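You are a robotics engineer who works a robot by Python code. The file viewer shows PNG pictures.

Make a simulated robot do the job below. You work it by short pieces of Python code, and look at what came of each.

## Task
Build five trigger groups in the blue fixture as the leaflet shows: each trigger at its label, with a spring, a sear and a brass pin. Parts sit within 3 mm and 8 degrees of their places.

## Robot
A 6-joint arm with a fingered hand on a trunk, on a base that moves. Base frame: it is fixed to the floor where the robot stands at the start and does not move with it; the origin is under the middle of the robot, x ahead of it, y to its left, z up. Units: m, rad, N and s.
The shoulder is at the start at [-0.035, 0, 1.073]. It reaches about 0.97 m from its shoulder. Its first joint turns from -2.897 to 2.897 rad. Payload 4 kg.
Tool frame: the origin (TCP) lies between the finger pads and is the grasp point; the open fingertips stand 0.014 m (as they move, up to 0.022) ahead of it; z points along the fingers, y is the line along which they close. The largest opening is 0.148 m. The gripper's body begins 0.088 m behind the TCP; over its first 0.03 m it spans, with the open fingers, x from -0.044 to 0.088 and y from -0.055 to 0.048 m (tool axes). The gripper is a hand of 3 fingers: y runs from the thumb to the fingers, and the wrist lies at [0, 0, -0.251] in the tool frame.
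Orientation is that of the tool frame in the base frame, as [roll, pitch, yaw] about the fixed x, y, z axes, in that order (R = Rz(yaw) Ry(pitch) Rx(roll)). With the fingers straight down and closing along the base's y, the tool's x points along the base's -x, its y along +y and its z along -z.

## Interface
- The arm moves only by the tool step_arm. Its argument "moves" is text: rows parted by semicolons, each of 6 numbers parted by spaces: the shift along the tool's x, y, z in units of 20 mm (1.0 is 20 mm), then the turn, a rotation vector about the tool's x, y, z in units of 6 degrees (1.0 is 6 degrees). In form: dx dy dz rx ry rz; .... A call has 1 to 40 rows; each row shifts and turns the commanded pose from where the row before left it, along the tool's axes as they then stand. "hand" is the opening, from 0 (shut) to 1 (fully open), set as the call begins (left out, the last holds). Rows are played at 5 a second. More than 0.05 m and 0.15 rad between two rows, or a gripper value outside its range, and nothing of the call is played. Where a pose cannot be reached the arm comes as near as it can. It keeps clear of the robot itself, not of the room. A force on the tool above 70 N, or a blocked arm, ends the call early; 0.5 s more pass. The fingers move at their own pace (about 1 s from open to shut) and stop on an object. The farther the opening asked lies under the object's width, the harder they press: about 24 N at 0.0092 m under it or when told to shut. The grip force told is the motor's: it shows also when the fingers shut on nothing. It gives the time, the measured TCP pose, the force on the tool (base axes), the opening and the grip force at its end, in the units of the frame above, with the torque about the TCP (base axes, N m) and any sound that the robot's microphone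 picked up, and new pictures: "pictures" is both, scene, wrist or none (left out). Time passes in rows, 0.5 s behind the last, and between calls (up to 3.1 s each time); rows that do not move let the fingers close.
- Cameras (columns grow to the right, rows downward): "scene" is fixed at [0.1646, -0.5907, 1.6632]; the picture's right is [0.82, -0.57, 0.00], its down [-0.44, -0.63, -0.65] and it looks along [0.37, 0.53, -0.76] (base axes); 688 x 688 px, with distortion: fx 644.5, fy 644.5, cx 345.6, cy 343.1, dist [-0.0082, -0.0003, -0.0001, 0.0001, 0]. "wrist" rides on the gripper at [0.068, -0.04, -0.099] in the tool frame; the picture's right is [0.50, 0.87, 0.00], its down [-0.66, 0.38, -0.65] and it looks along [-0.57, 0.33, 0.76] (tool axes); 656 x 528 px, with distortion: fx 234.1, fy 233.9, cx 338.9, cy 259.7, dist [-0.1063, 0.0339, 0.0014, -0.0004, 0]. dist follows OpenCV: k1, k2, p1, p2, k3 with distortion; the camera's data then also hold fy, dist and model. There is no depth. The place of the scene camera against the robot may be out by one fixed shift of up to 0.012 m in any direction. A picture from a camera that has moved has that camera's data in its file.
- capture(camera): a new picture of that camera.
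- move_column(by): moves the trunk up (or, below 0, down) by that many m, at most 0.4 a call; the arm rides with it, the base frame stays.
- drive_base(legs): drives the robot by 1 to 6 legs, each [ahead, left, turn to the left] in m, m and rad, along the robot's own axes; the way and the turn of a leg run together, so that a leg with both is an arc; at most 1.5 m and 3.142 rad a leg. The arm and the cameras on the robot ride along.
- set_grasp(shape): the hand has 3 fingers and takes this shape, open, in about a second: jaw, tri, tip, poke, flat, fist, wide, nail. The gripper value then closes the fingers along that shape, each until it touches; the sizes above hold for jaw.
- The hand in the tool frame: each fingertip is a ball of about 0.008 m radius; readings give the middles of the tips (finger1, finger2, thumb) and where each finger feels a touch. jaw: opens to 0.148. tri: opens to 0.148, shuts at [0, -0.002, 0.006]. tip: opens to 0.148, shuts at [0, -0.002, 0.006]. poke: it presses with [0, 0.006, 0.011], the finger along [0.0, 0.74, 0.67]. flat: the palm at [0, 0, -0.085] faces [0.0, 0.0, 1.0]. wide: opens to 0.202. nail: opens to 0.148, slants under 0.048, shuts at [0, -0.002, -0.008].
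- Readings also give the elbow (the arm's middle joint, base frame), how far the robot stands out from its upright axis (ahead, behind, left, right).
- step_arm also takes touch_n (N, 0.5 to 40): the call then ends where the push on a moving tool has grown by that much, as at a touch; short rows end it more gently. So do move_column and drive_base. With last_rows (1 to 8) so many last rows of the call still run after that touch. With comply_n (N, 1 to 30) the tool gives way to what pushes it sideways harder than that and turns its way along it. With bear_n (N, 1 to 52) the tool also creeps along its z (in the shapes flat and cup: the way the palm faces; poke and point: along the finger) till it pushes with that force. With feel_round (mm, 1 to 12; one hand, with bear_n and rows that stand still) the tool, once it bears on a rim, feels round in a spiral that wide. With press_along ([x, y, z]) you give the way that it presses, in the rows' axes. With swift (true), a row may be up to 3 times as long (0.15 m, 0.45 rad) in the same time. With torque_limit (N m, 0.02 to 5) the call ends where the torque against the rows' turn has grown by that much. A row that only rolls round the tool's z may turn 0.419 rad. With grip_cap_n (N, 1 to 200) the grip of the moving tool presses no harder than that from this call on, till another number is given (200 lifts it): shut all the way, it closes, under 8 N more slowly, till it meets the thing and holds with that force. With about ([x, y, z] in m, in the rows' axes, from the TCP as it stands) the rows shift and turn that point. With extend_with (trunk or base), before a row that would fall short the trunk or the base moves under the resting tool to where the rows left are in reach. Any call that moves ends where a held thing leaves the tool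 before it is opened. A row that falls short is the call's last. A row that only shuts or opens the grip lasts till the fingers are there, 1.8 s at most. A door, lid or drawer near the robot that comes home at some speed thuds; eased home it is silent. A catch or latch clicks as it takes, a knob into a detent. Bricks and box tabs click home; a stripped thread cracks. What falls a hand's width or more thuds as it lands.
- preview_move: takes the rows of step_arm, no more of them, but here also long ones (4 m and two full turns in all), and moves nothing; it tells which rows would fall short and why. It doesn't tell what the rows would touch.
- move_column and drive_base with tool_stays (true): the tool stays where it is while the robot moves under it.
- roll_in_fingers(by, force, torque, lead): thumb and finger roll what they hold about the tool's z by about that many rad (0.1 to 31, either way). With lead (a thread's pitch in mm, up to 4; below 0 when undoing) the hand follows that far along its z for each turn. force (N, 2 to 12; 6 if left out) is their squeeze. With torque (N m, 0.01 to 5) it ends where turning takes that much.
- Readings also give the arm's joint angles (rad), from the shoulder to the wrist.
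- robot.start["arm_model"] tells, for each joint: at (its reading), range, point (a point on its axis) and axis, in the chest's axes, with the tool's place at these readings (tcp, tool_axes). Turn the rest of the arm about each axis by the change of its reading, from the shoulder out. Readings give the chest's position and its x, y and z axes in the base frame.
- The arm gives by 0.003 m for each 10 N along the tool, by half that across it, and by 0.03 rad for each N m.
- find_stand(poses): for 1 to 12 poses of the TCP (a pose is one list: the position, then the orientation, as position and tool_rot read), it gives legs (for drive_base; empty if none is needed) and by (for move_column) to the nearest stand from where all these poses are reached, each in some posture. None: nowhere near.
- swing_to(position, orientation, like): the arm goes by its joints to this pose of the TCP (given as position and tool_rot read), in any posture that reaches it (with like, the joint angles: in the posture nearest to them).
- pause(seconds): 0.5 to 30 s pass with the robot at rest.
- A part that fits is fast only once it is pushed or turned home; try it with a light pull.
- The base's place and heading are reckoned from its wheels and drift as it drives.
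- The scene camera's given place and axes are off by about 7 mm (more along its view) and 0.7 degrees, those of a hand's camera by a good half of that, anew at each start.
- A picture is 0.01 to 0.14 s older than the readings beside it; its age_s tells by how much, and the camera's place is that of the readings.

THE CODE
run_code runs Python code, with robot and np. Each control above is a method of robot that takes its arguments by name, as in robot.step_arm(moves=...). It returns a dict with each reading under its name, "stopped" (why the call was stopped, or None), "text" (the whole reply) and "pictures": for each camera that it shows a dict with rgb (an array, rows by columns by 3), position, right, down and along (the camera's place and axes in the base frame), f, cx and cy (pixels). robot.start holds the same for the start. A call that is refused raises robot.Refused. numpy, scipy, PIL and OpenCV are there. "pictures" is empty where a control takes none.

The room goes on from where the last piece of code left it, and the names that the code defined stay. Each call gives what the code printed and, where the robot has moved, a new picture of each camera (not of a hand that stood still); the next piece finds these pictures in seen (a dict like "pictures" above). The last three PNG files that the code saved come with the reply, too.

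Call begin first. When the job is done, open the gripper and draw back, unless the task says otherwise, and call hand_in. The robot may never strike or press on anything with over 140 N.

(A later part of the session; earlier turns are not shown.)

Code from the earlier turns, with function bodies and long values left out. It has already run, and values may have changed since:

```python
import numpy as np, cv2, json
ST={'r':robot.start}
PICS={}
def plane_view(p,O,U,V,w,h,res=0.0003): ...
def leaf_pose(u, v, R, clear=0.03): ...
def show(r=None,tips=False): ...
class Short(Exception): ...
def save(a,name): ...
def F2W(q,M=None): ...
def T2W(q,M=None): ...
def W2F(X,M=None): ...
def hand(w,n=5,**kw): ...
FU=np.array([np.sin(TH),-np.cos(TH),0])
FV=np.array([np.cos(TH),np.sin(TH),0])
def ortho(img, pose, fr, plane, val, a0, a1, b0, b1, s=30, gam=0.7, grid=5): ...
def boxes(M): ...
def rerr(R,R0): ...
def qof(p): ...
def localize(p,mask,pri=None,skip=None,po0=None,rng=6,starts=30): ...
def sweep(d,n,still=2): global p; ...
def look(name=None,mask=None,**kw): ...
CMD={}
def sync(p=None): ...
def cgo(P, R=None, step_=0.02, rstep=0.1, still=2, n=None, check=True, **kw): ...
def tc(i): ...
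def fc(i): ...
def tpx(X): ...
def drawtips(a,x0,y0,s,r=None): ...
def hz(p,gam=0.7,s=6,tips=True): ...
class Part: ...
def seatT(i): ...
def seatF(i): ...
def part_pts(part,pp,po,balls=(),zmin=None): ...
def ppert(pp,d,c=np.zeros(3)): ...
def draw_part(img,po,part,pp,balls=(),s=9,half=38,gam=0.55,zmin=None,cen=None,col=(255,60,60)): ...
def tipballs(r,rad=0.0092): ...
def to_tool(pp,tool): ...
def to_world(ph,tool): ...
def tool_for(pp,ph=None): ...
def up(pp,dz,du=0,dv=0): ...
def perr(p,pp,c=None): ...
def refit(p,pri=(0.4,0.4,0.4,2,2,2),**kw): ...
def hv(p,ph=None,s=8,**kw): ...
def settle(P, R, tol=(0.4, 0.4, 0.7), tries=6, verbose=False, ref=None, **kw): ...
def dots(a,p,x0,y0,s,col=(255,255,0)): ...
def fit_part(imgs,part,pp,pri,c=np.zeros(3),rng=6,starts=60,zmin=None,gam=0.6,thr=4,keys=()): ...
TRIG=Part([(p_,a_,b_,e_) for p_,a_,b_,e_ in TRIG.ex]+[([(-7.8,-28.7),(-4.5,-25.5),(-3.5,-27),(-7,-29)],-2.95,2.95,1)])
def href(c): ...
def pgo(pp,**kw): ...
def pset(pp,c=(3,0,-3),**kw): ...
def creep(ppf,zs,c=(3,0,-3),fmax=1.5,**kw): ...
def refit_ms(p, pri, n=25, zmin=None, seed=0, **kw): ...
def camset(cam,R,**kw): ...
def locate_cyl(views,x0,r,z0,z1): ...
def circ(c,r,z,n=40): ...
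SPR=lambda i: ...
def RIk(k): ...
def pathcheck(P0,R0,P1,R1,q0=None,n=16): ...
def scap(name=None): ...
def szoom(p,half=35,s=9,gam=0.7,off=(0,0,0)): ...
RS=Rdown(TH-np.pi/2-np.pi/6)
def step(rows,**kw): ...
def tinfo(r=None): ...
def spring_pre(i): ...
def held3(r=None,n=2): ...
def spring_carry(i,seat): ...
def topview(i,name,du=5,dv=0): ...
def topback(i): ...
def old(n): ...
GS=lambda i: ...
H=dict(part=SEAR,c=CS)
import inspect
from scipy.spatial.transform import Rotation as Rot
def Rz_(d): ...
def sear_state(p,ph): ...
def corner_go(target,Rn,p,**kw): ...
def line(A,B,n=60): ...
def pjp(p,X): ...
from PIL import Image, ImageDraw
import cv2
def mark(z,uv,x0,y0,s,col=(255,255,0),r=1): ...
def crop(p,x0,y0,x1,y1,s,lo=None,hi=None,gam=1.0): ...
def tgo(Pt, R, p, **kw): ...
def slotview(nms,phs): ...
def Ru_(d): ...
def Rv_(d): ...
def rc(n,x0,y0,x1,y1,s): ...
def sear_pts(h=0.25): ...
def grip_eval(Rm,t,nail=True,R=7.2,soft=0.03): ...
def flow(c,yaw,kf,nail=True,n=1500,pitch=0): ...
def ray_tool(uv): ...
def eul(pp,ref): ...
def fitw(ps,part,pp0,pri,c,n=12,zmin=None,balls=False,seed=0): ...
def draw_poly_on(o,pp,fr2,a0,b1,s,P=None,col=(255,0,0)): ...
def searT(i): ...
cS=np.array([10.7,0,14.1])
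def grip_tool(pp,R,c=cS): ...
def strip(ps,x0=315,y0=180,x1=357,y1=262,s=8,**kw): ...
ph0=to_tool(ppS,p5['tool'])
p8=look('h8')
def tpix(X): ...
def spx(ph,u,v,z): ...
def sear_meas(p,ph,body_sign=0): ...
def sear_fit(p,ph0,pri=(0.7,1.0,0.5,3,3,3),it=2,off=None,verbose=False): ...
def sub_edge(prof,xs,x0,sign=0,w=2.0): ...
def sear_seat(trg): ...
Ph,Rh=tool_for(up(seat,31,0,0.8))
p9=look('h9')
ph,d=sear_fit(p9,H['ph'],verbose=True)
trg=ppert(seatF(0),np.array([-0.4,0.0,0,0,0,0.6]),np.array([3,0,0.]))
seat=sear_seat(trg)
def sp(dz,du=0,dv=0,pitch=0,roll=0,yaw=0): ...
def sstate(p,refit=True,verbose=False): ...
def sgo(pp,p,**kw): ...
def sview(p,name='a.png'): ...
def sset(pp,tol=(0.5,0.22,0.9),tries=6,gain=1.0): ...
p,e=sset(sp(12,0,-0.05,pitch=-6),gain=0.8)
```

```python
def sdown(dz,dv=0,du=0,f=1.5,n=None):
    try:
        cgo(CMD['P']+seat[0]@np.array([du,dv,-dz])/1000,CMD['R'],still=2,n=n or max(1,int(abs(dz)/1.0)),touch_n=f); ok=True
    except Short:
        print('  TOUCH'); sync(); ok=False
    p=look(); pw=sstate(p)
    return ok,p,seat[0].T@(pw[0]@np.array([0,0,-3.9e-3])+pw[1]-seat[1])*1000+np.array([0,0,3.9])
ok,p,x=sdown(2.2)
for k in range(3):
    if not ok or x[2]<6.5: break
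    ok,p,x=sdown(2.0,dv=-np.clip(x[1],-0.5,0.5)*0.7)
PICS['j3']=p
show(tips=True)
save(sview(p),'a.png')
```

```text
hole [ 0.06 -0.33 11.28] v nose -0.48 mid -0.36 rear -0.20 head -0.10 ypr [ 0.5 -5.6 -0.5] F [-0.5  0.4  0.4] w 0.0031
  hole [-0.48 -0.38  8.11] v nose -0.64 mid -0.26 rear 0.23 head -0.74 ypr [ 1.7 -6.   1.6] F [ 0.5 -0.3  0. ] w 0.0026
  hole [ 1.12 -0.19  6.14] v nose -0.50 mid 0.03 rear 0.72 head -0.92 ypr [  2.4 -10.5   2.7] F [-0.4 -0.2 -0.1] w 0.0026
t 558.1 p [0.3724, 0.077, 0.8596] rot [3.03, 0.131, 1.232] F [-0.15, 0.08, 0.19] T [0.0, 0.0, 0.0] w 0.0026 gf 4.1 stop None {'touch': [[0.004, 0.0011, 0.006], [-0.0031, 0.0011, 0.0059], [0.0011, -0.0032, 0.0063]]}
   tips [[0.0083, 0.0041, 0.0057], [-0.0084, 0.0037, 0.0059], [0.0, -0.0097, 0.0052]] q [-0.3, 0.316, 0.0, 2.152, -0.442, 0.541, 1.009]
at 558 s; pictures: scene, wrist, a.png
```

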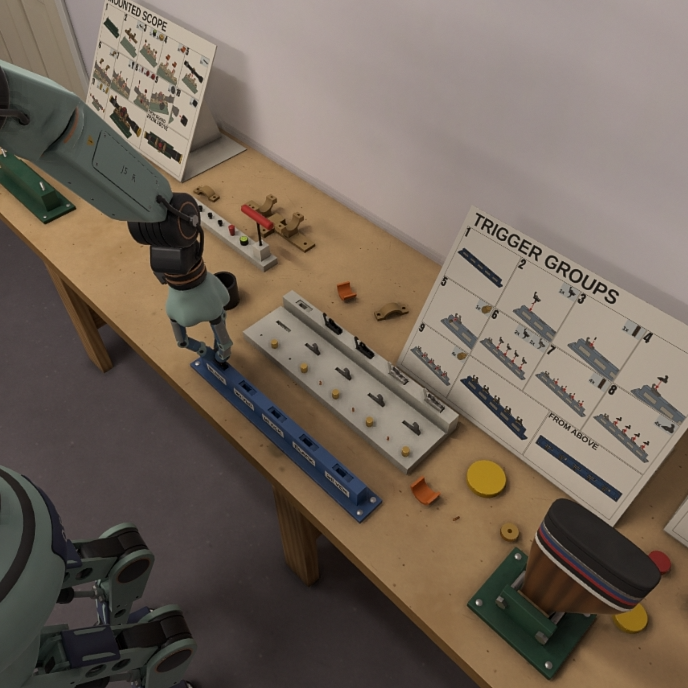

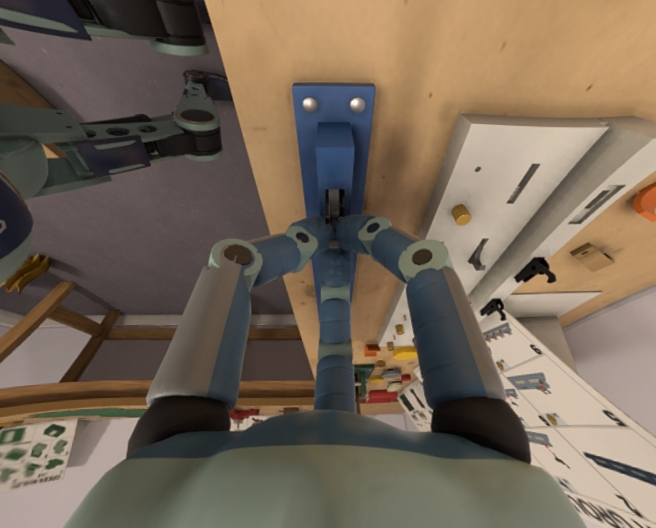

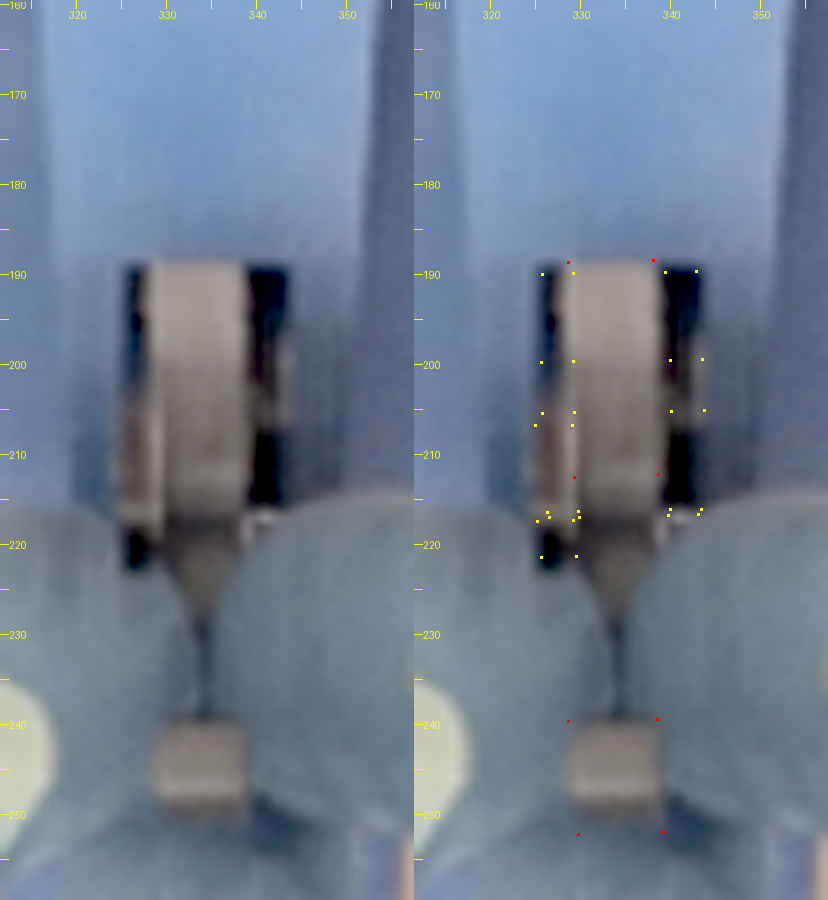

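```python
def srot(pitch=0,roll=0,yaw=0,c=(0,0,0),p=None,d=(0,0,0),f=1.5,n=2):
    pw=to_world(H['ph'],p['tool']); X=pw[0]@np.array(c)/1000+pw[1]
    dR=seat[0]@Rot.from_euler('ZYX',[yaw,pitch,roll],degrees=True).as_matrix()@seat[0].T
    Pl=p['tool'][0]; Pn=X+dR@(Pl-X)+seat[0]@np.array(d)/1000
    try:
        cgo(CMD['P']+Pn-Pl,dR@CMD['R'],still=2,n=n,touch_n=f); ok=True
    except Short:
        print('  TOUCH'); sync(); ok=False
    p=look(); pw=sstate(p,verbose=True)
    return ok,p
ok,p=srot(pitch=4,p=p,d=(-0.3,0.5,0.3))
PICS['j4']=p; show(tips=True)
A=sview(p)
if ok:
    ok,p,x=sdown(1.5); PICS['j5']=p; show(tips=True)
save(np.hstack([A[:,A.shape[1]//2:],sview(p)]),'a.png')
```

```text
side [ 1.46 -0.77  1.85 -0.85  0.44 -0.72  2.41 -0.51  2.08 -0.32  0.43 -0.31  0.22 -0.46] [34. 25. 36. 27. 10. 24.  8. 21.  5. 19. 17. 21. 16. 22.]
rows [-0.05 -1.41  0.05  0.36] [188.8 214.  239.9 252. ] [ 7.  7. 15. 12.]
  hole [0.29 0.19 5.91] v nose -0.39 mid 0.25 rear 1.08 head 0.37 ypr [ 2.8 -6.4  0.5] F [ 0.  -0.2  1. ] w 0.0036
t 559.1 p [0.3729, 0.0778, 0.8564] rot [3.068, 0.079, 1.236] F [-0.07, 0.13, -0.1] T [0.01, 0.01, -0.02] w 0.0036 gf 3.7 stop None {'touch': [[0.003, 0.001, 0.0059], [-0.0034, 0.0013, 0.0058], [0.0007, -0.0036, 0.0043]]}
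   tips [[0.0083, 0.0041, 0.0057], [-0.0084, 0.0037, 0.0059], [0.0004, -0.0098, 0.0053]] q [-0.258, 0.312, 0.0, 2.149, -0.309, 0.518, 0.855]
  hole [0.4  0.38 4.38] v nose -0.12 mid 0.51 rear 1.33 head 0.18 ypr [ 2.8 -6.7  1.5] F [-0.3  0.5  0.7] w 0.004
t 559.9 p [0.3727, 0.0769, 0.8553] rot [3.068, 0.079, 1.236] F [0.56, 0.41, 0.26] T [0.01, 0.0, 0.03] w 0.004 gf 4.5 stop None {'touch': [[0.0026, 0.0009, 0.0059], [-0.0035, 0.0006, 0.0057], [0.0007, -0.0038, 0.0046]]}
   tips [[0.0083, 0.0041, 0.0057], [-0.0084, 0.0037, 0.0059], [0.0004, -0.0098, 0.0053]] q [-0.258, 0.316, 0.0, 2.15, -0.311, 0.513, 0.859]
at 560 s; pictures: scene, wrist, a.png
```

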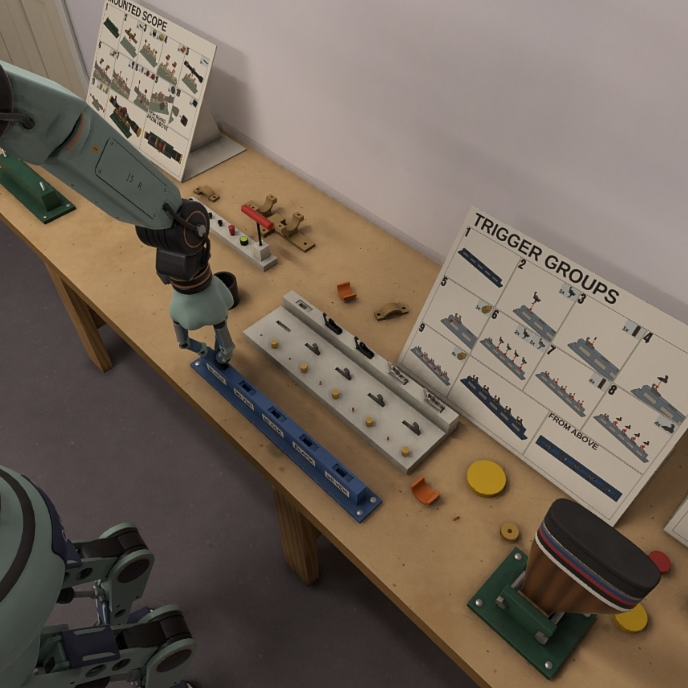

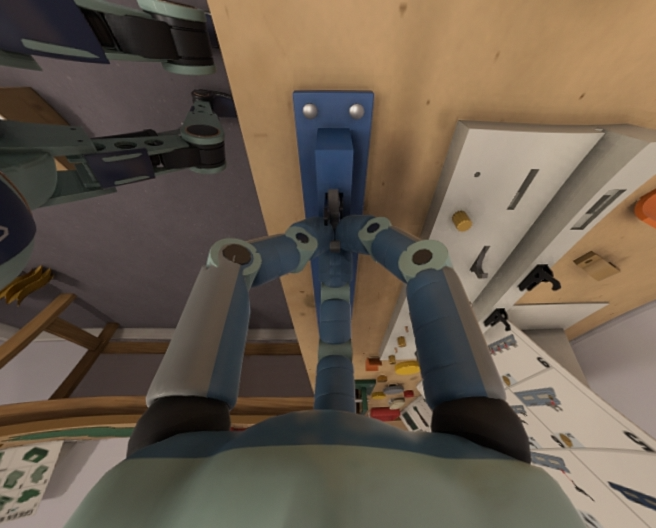

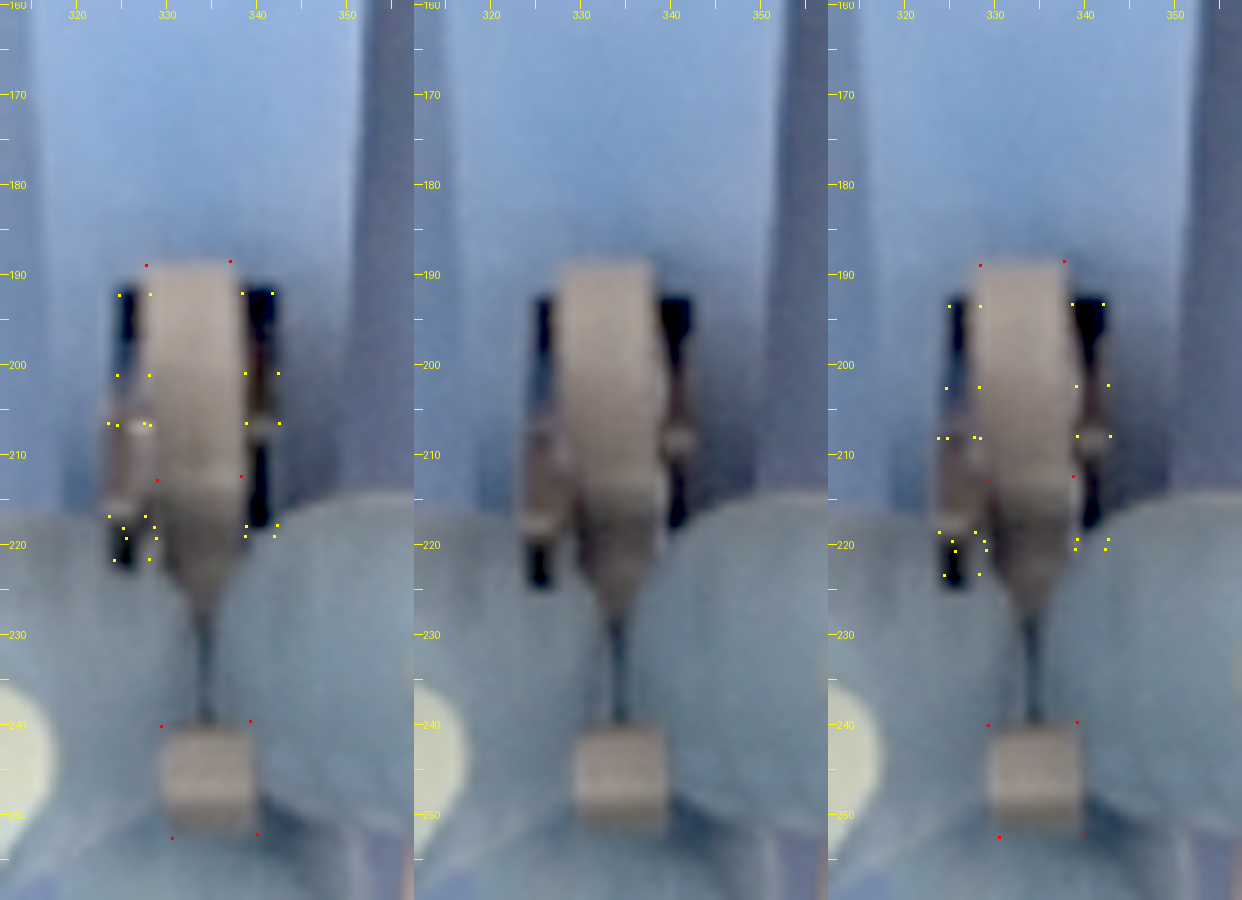

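```python
def mforce(n=5):
    hand(None,n) if False else step([[0]*6]*n) if False else None
def rest(n=4):
    cgo(CMD['P'],CMD['R'],still=n,n=1)
    import re
    m=re.search(r'mean force: (\[.*?\])',ST['r']['text']); f=np.array(eval(m.group(1)))
    return np.array([f@FU,f@FV,f[2]]).round(2)
print(rest())
for k in range(2):
    ok,p,x=sdown(1.3,f=1.5); f=rest(3); print(f)
    if not ok or f[2]>0.8: break
PICS['j6']=p; show(tips=True)
save(sview(p),'a.png')
```

```text
[ 0.31 -0.12 -0.17]
t 562.0 p [0.3727, 0.077, 0.8551] rot [3.066, 0.078, 1.238] F [-0.42, 0.55, 0.58] T [0.0, 0.01, 0.01] w 0.004 gf 3.8 stop stopped in row 3: the force on the tool changed by as much as was asked; the commanded pose now lies on the row's line, as far along as the tool got {'touch': [[0.0027, 0.0007, 0.0067], [-0.0023, 0.0012, 0.006], [0.0001, -0.0036, 0.0058]], 'stopped in row 3': "the force on the tool changed by as much as was asked; the commanded pose now lies on the row's line, as far along as the tool got"}
  TOUCH
  hole [0.43 0.39 4.48] v nose 0.37 mid 0.53 rear 0.74 head -0.25 ypr [ 0.7 -5.7  2.1] F [-0.4  0.3  1.2] w 0.004
[-0.15 -0.09  0.68]
t 562.9 p [0.3727, 0.077, 0.8551] rot [3.067, 0.079, 1.236] F [-0.11, 0.13, 0.68] T [0.01, -0.03, -0.01] w 0.004 gf 4.0 stop None {'touch': [[0.0036, 0.0004, 0.0061], [-0.0036, 0.0008, 0.0067], [-0.0004, -0.0037, 0.0061]]}
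   tips [[0.0083, 0.0041, 0.0057], [-0.0092, 0.003, 0.0058], [0.0004, -0.0098, 0.0053]] q [-0.258, 0.316, 0.0, 2.15, -0.312, 0.513, 0.859]
at 563 s; pictures: scene, wrist, a.png
```

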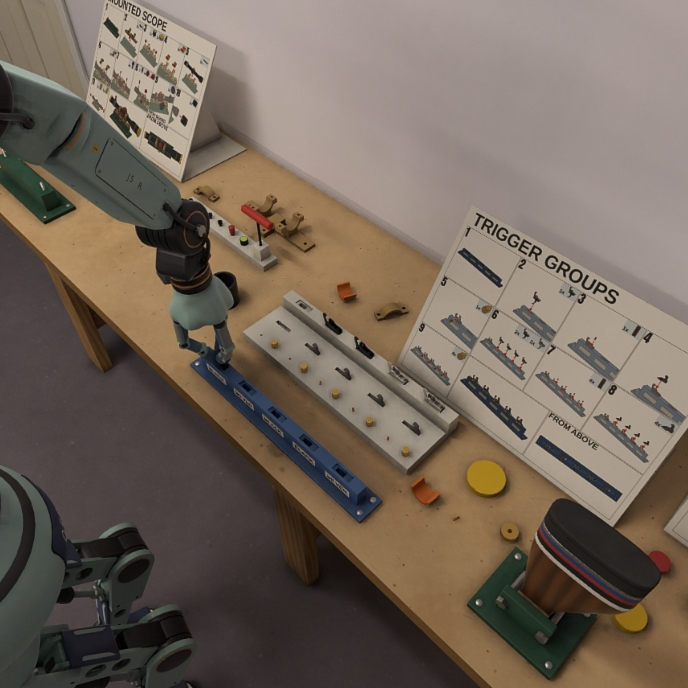

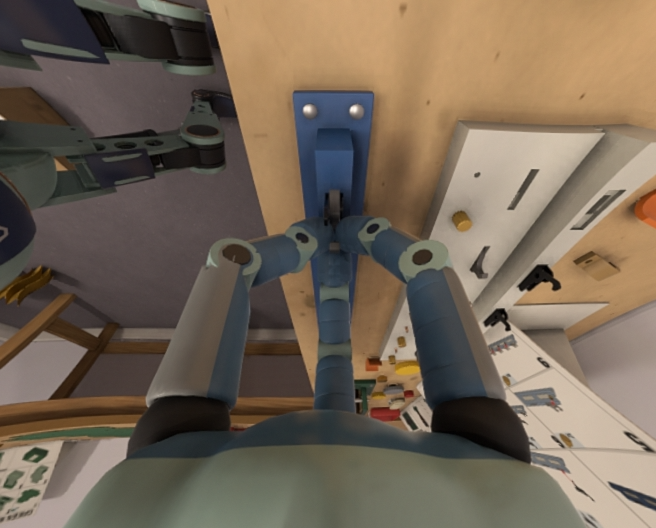

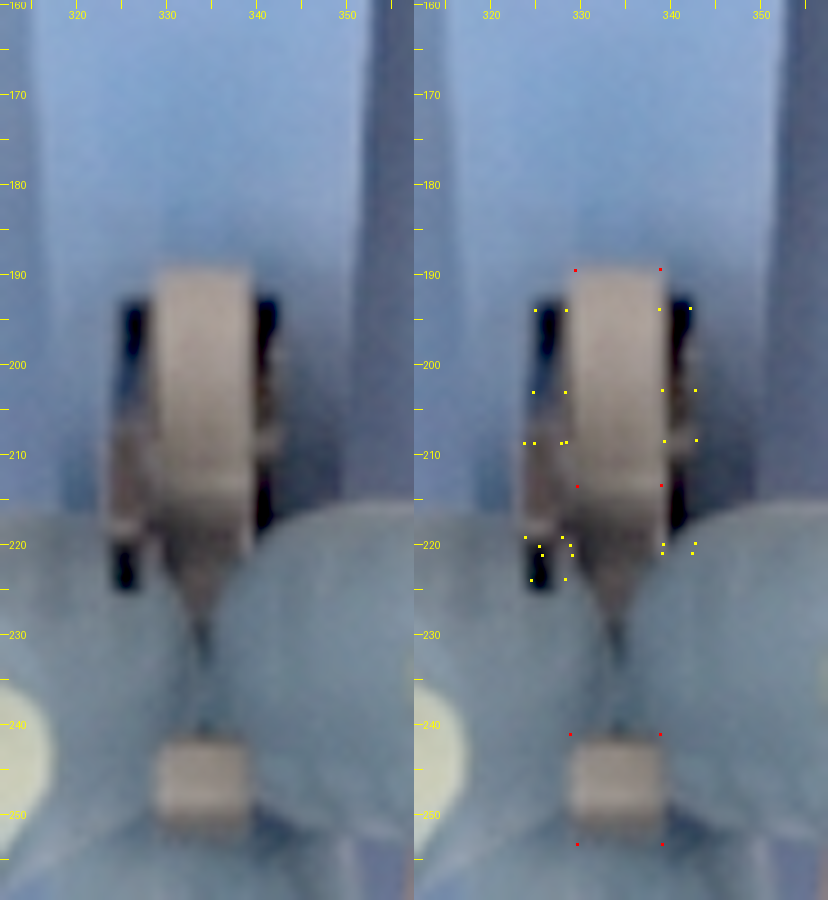

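```python
for n in ['p3','p5','p10']:
    print(n, Image.open(n+'.png').size)
save(np.array(Image.open('p3.png').convert('RGB')),'a.png')
save(np.array(Image.open('p5.png').convert('RGB')),'b.png')
save(np.array(Image.open('p10.png').convert('RGB')),'c.png')
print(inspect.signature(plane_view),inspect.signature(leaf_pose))
```

```text
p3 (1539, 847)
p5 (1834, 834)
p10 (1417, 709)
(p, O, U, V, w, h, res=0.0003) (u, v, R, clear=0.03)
at 563 s; pictures: a.png, b.png, c.png
```

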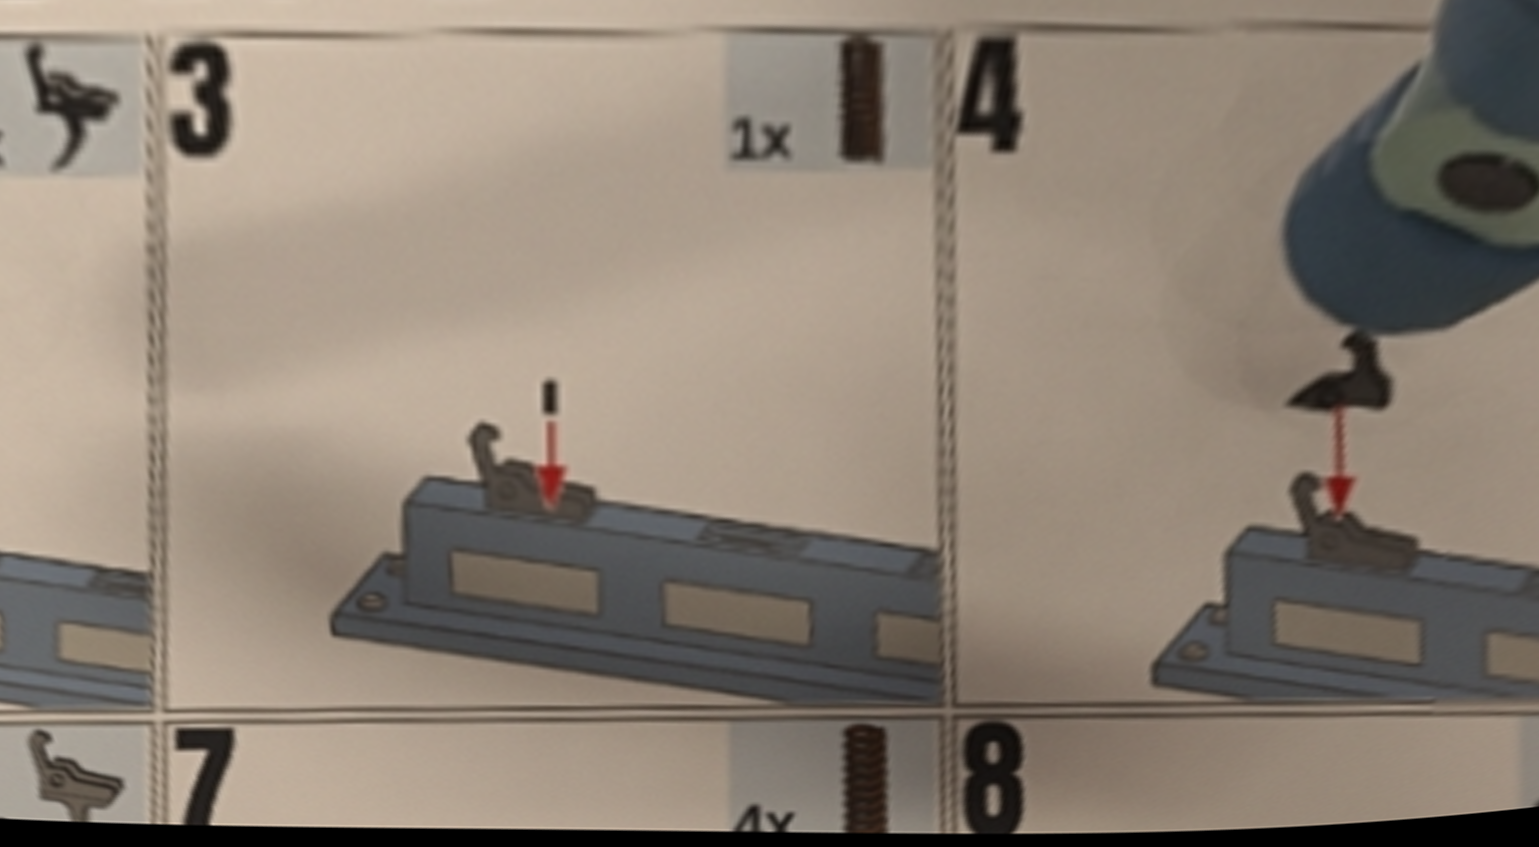

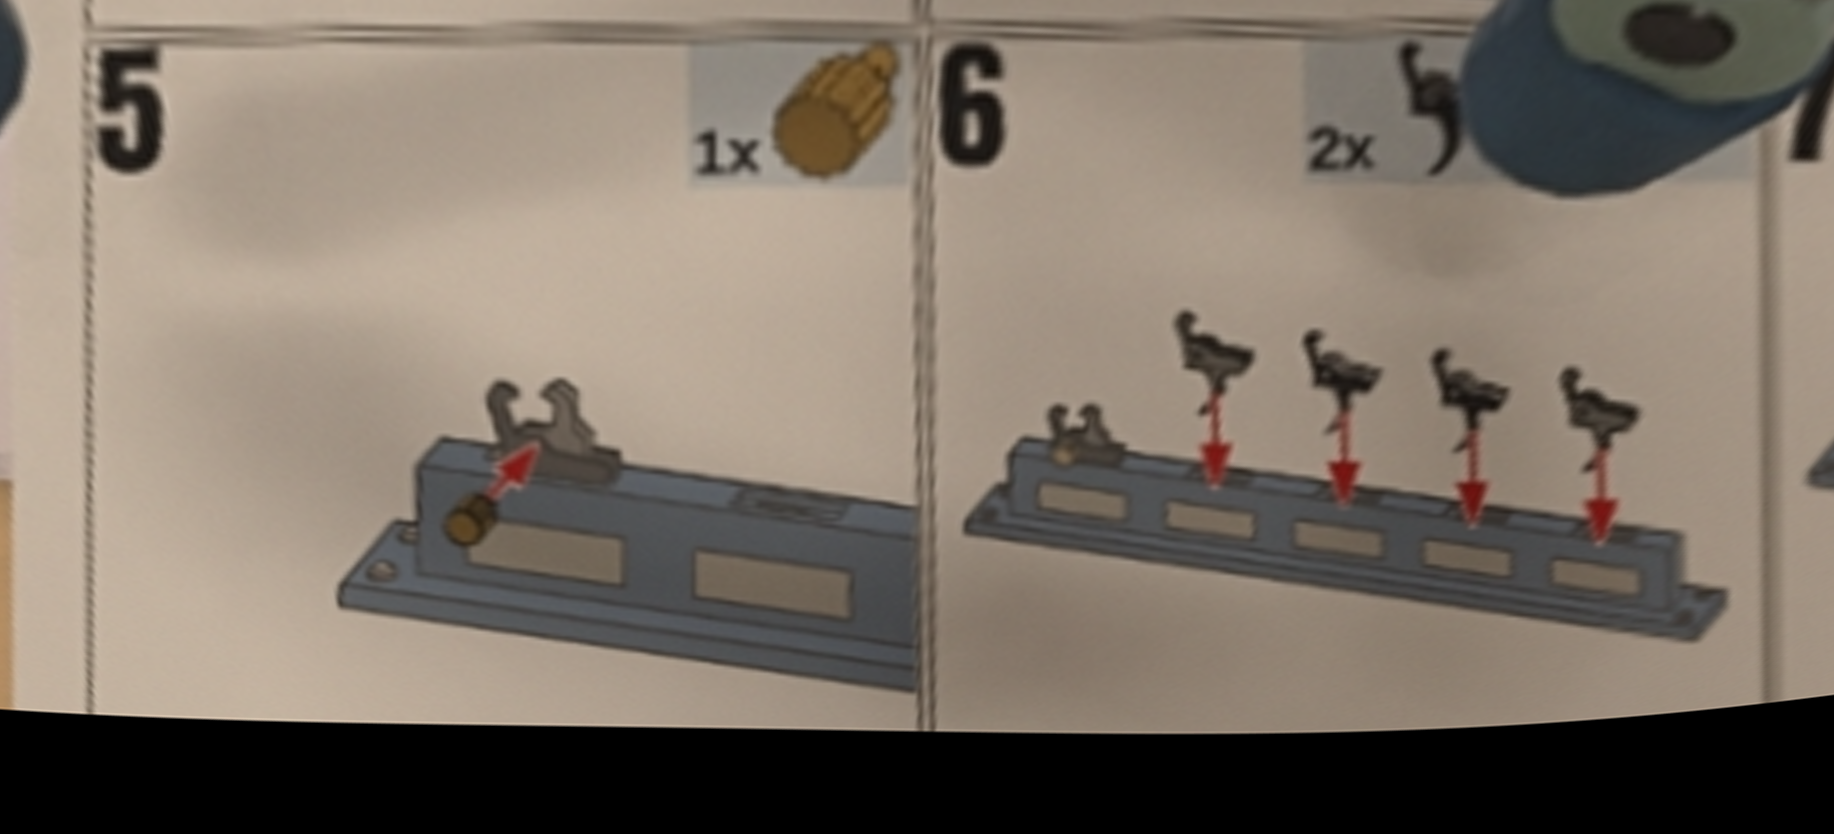

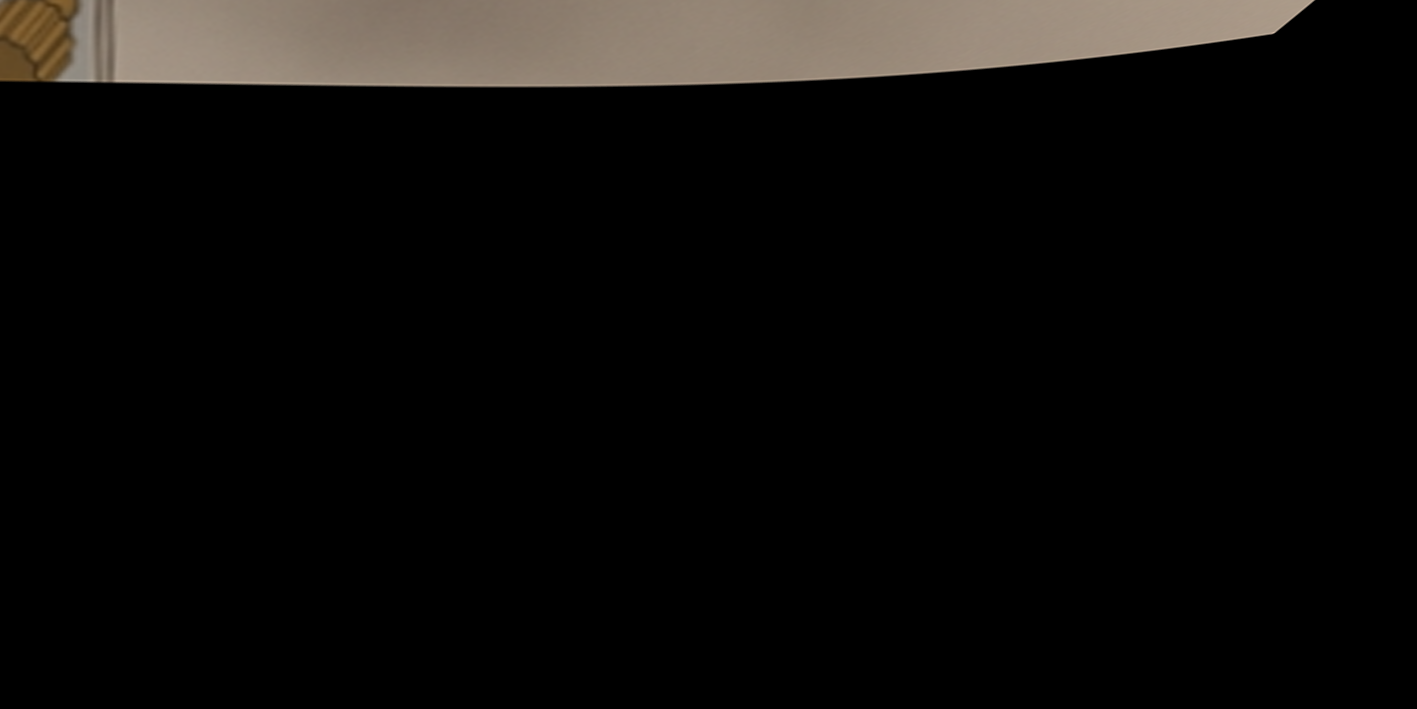

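```python
A=crop(p8,345,165,385,225,14,lo=40,hi=190,gam=0.9)
uv=np.vstack([pjp(p8,line((-171.1,56.8,796.54),(-136.1,56.8,796.54),8)),pjp(p8,line((-171.1,63.2,796.54),(-136.1,63.2,796.54),8))])
A=mark(A,uv,345,165,14,r=2)
uv=pjp(p8,line((-171.1,63.2,789.85),(-136.1,63.2,789.85),8)); A=mark(A,uv,345,165,14,r=2,col=(255,0,0))
save(A,'a.png')
im=np.array(Image.open('p3.png').convert('RGB'))
B=cv2.resize(im[320:580,1270:1430],None,fx=4,fy=4,interpolation=cv2.INTER_CUBIC).astype(float)
B=(np.clip((B-15)/(150-15),0,1)**0.6*255).astype(np.uint8)
im=np.array(Image.open('p5.png').convert('RGB'))
C_=cv2.resize(im[300:560,470:630],None,fx=4,fy=4,interpolation=cv2.INTER_CUBIC).astype(float)
C_=(np.clip((C_-15)/(150-15),0,1)**0.8*255).astype(np.uint8)
save(np.hstack([B,C_]),'b.png')
```

```text
at 563 s; pictures: a.png, b.png
```

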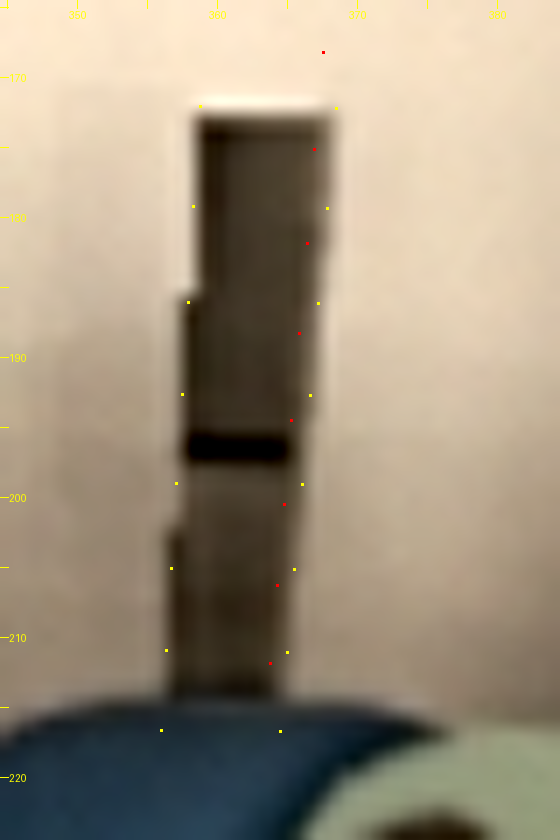

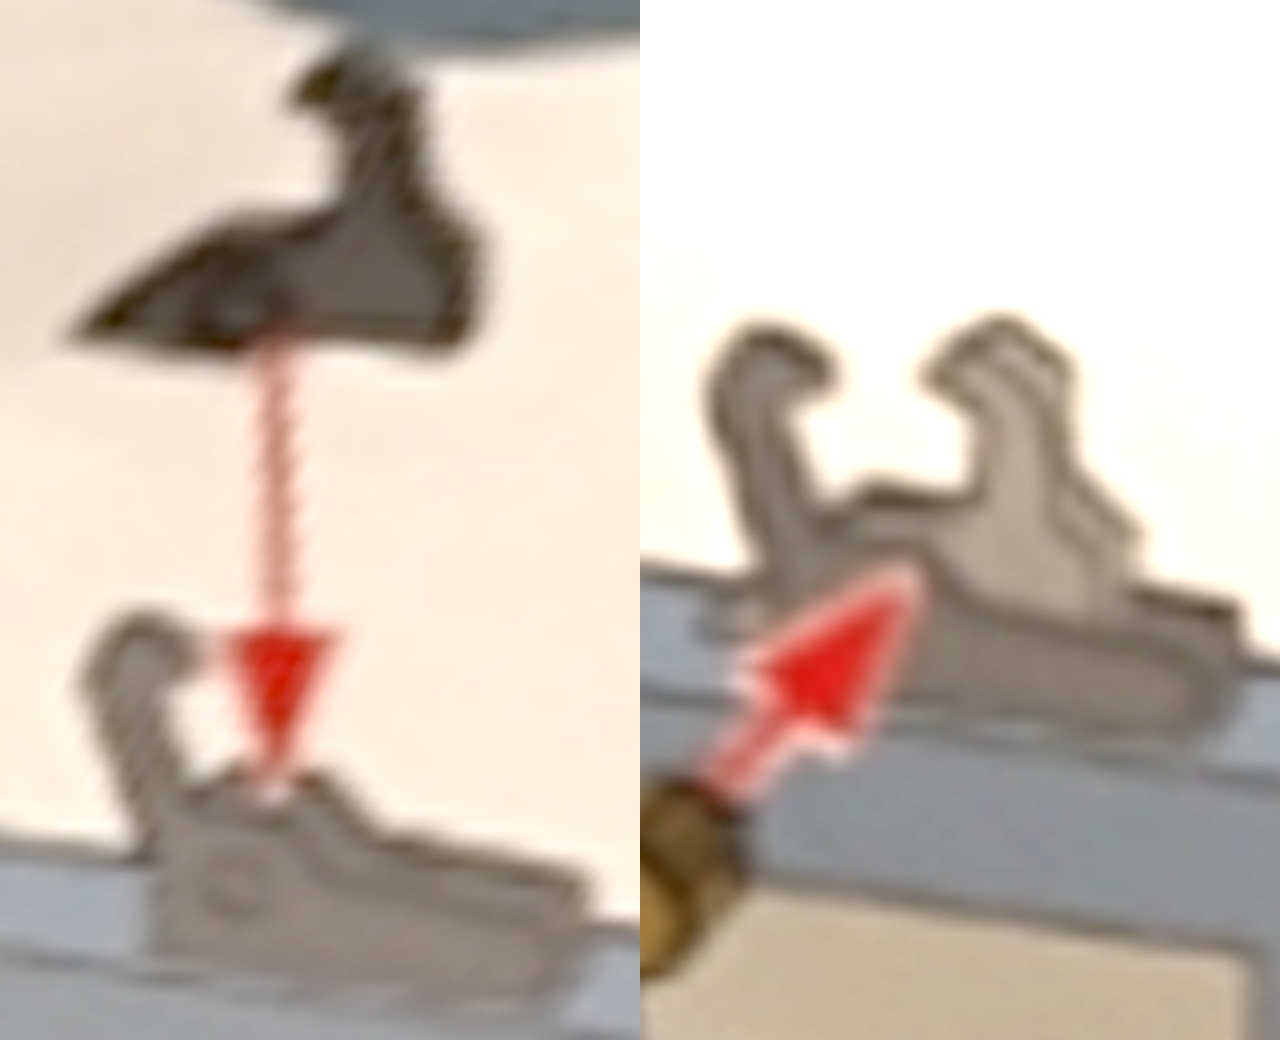

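```python
for n in ['j1','j2','j3','j4','j5','j6']:
    q=PICS[n]; pw=to_world(ph0,q['tool'])
    print(n,W2F(q['tool'][0]).round(2),'hole by first grip',(seat[0].T@(pw[1]-seat[1])*1000).round(2),eul(pw,seat).round(1),q['r'].get('touch'))
print((H['ph'][0]@cS/1000+H['ph'][1])*1000,(ph0[0]@cS/1000+ph0[1])*1000)
for n in ['k1','k2','k3','k4','k5','pv1','i1','i2','i3','i4','t1']:
    q=PICS[n]
    print(n,W2F(np.array(q['position'])).round(0), 'pose' in q)
outs=[]
for n in ['k4','k5','k3']:
    q=PICS[n]
    if 'pose' in q: outs.append(ortho(q['rgb'],q['pose'],F2W,'z',827,-168,-120,-10,10,s=22,gam=0.4))
save(np.vstack(outs),'a.png')
q=PICS['h0']
save(ortho(q['rgb'],q['pose'],F2W,'v',-2.9,-168,-120,815,852,s=22,gam=0.4),'b.png')
```

```text
j1 [-143.93    1.4   863.76] hole by first grip [ 0.44  2.65 11.64] [ 0.6 -6.3  2.8] [[0.0028, 0.0021, 0.0058], [-0.0025, 0.0017, 0.0057], [0.0003, -0.0034, 0.0056]]
j2 [-143.83   -0.1   863.74] hole by first grip [ 0.48  1.15 11.62] [ 0.6 -6.2  2.8] [[0.0031, 0.0009, 0.0059], [-0.0026, 0.0017, 0.0059], [0.0018, -0.0034, 0.0064]]
j3 [-143.41   -0.58  857.75] hole by first grip [0.94 0.67 5.63] [ 0.7 -6.3  2.8] [[0.004, 0.0011, 0.006], [-0.0031, 0.0011, 0.0059], [0.0011, -0.0032, 0.0063]]
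j4 [-142.81    0.23  856.8 ] hole by first grip [0.08 1.36 5.22] [ 0.6 -2.6  2.5] [[0.003, 0.001, 0.0059], [-0.0034, 0.0013, 0.0058], [0.0007, -0.0036, 0.0043]]
j5 [-142.76    0.11  855.27] hole by first grip [0.15 1.23 3.68] [ 0.6 -2.6  2.5] [[0.0026, 0.0009, 0.0059], [-0.0035, 0.0006, 0.0057], [0.0007, -0.0038, 0.0046]]
j6 [-142.95    0.06  855.03] hole by first grip [-0.03  1.19  3.43] [ 0.6 -2.6  2.5] [[0.0027, 0.0007, 0.0067], [-0.0023, 0.0012, 0.006], [0.0001, -0.0036, 0.0058]]
[ 0.0307 -0.2974  6.2064] [0.2121 0.3374 7.8196]
k1 [-142.   -1.  903.] True
k2 [-125.   -0.  904.] True
k3 [-143.    9.  905.] True
k4 [-141.   -2.  905.] True
k5 [-116.   -1.  905.] True
pv1 [-191.   61.  948.] True
i1 [ 478. -323. 1663.] False
i2 [ 478. -323. 1663.] False
i3 [ 478. -323. 1663.] False
i4 [ 478. -323. 1663.] False
t1 [-66. 187. 943.] False
at 563 s; pictures: a.png, b.png
```

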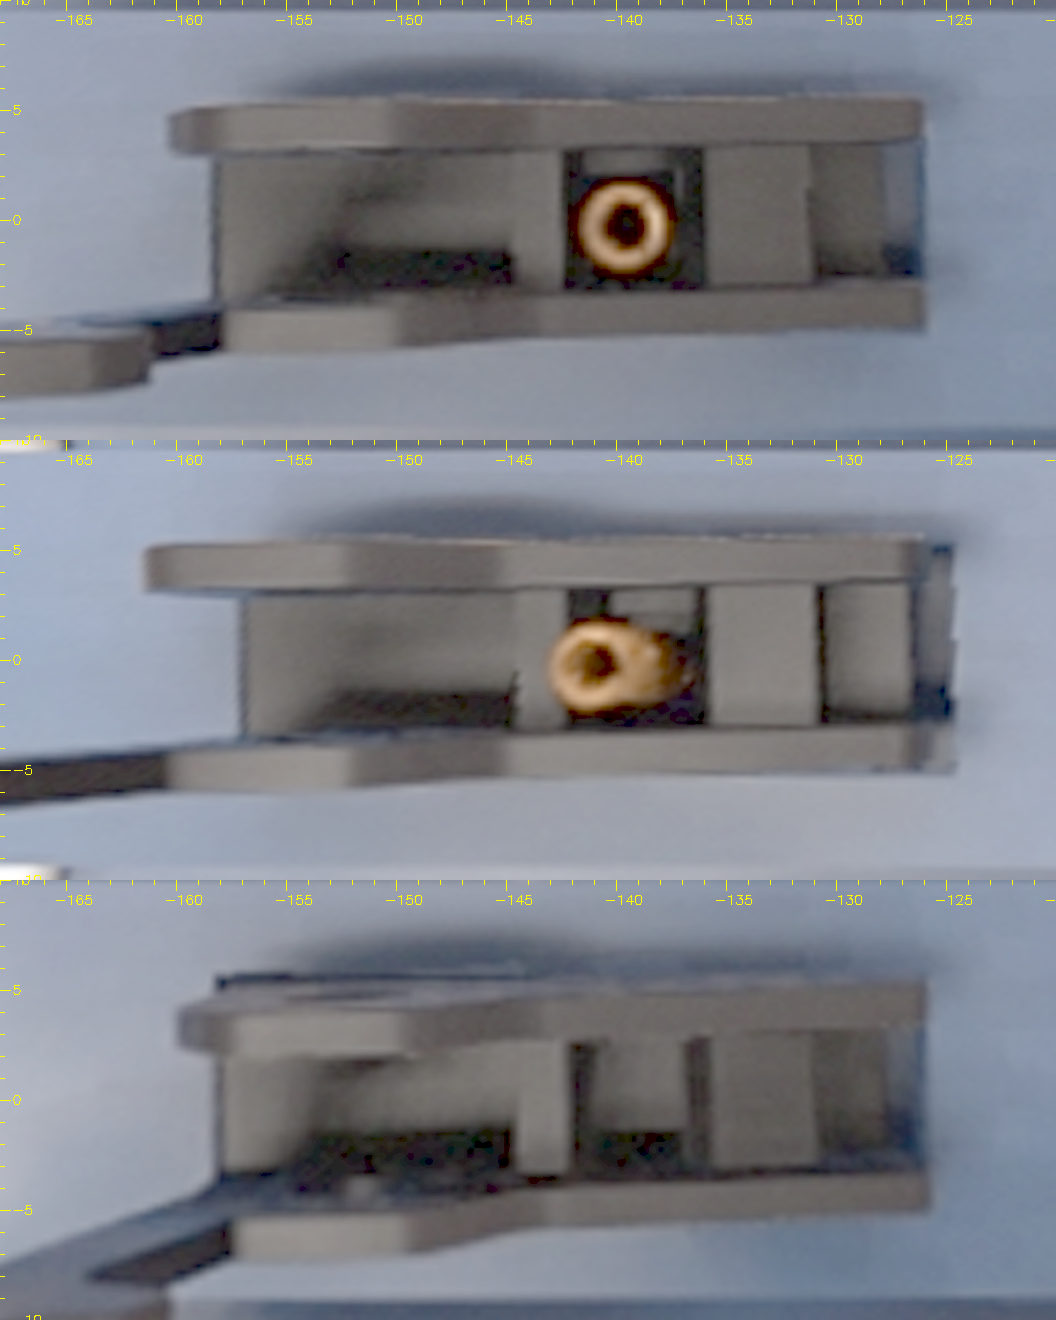

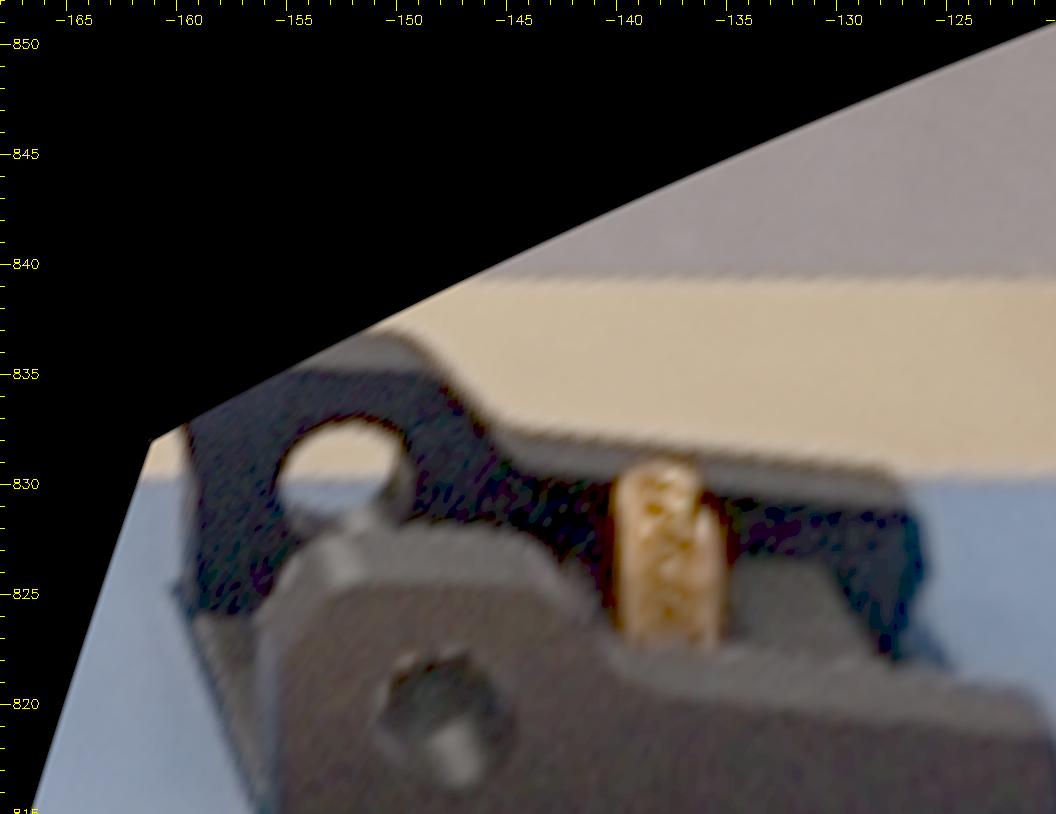

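```python
def brief(p):
    pw=to_world(ph0,p['tool']); S,Rw=sear_meas(p,H['ph'])
    print('  tcp',W2F(p['tool'][0]).round(2),'hole0',(seat[0].T@(pw[1]-seat[1])*1000).round(2),'rows',Rw[:,3].round(1),'head x %.1f'%S[-4:,3].mean(),'cmd',W2F(CMD['P']).round(1))
brief(PICS['j6'])
for k in range(2):
    try: cgo(CMD['P']+np.array([0,0,-0.0008]),CMD['R'],still=3,n=1)
    except Short: sync()
    f=rest(3); p=look(); brief(p); print(f, ST['r'].get('touch'))
    if f[2]>2.5: break
PICS['j7']=p
save(sview(p),'a.png')
```

```text
tcp [-142.95    0.06  855.03] hole0 [-0.03  1.19  3.43] rows [189.6 214.4 241.1 252.2] head x 333.9 cmd [-142.9    0.1  855. ]
  tcp [-143.     -0.07  854.82] hole0 [-0.09  1.06  3.23] rows [190.1 214.6 240.8 252.6] head x 334.0 cmd [-142.9    0.1  854.2]
[-0.38 -0.1   2.6 ] [[0.0029, 0.0006, 0.0062], [-0.0027, 0.0027, 0.0054], [-0.0005, -0.0039, 0.0055]]
at 565 s; pictures: scene, wrist, a.png
```

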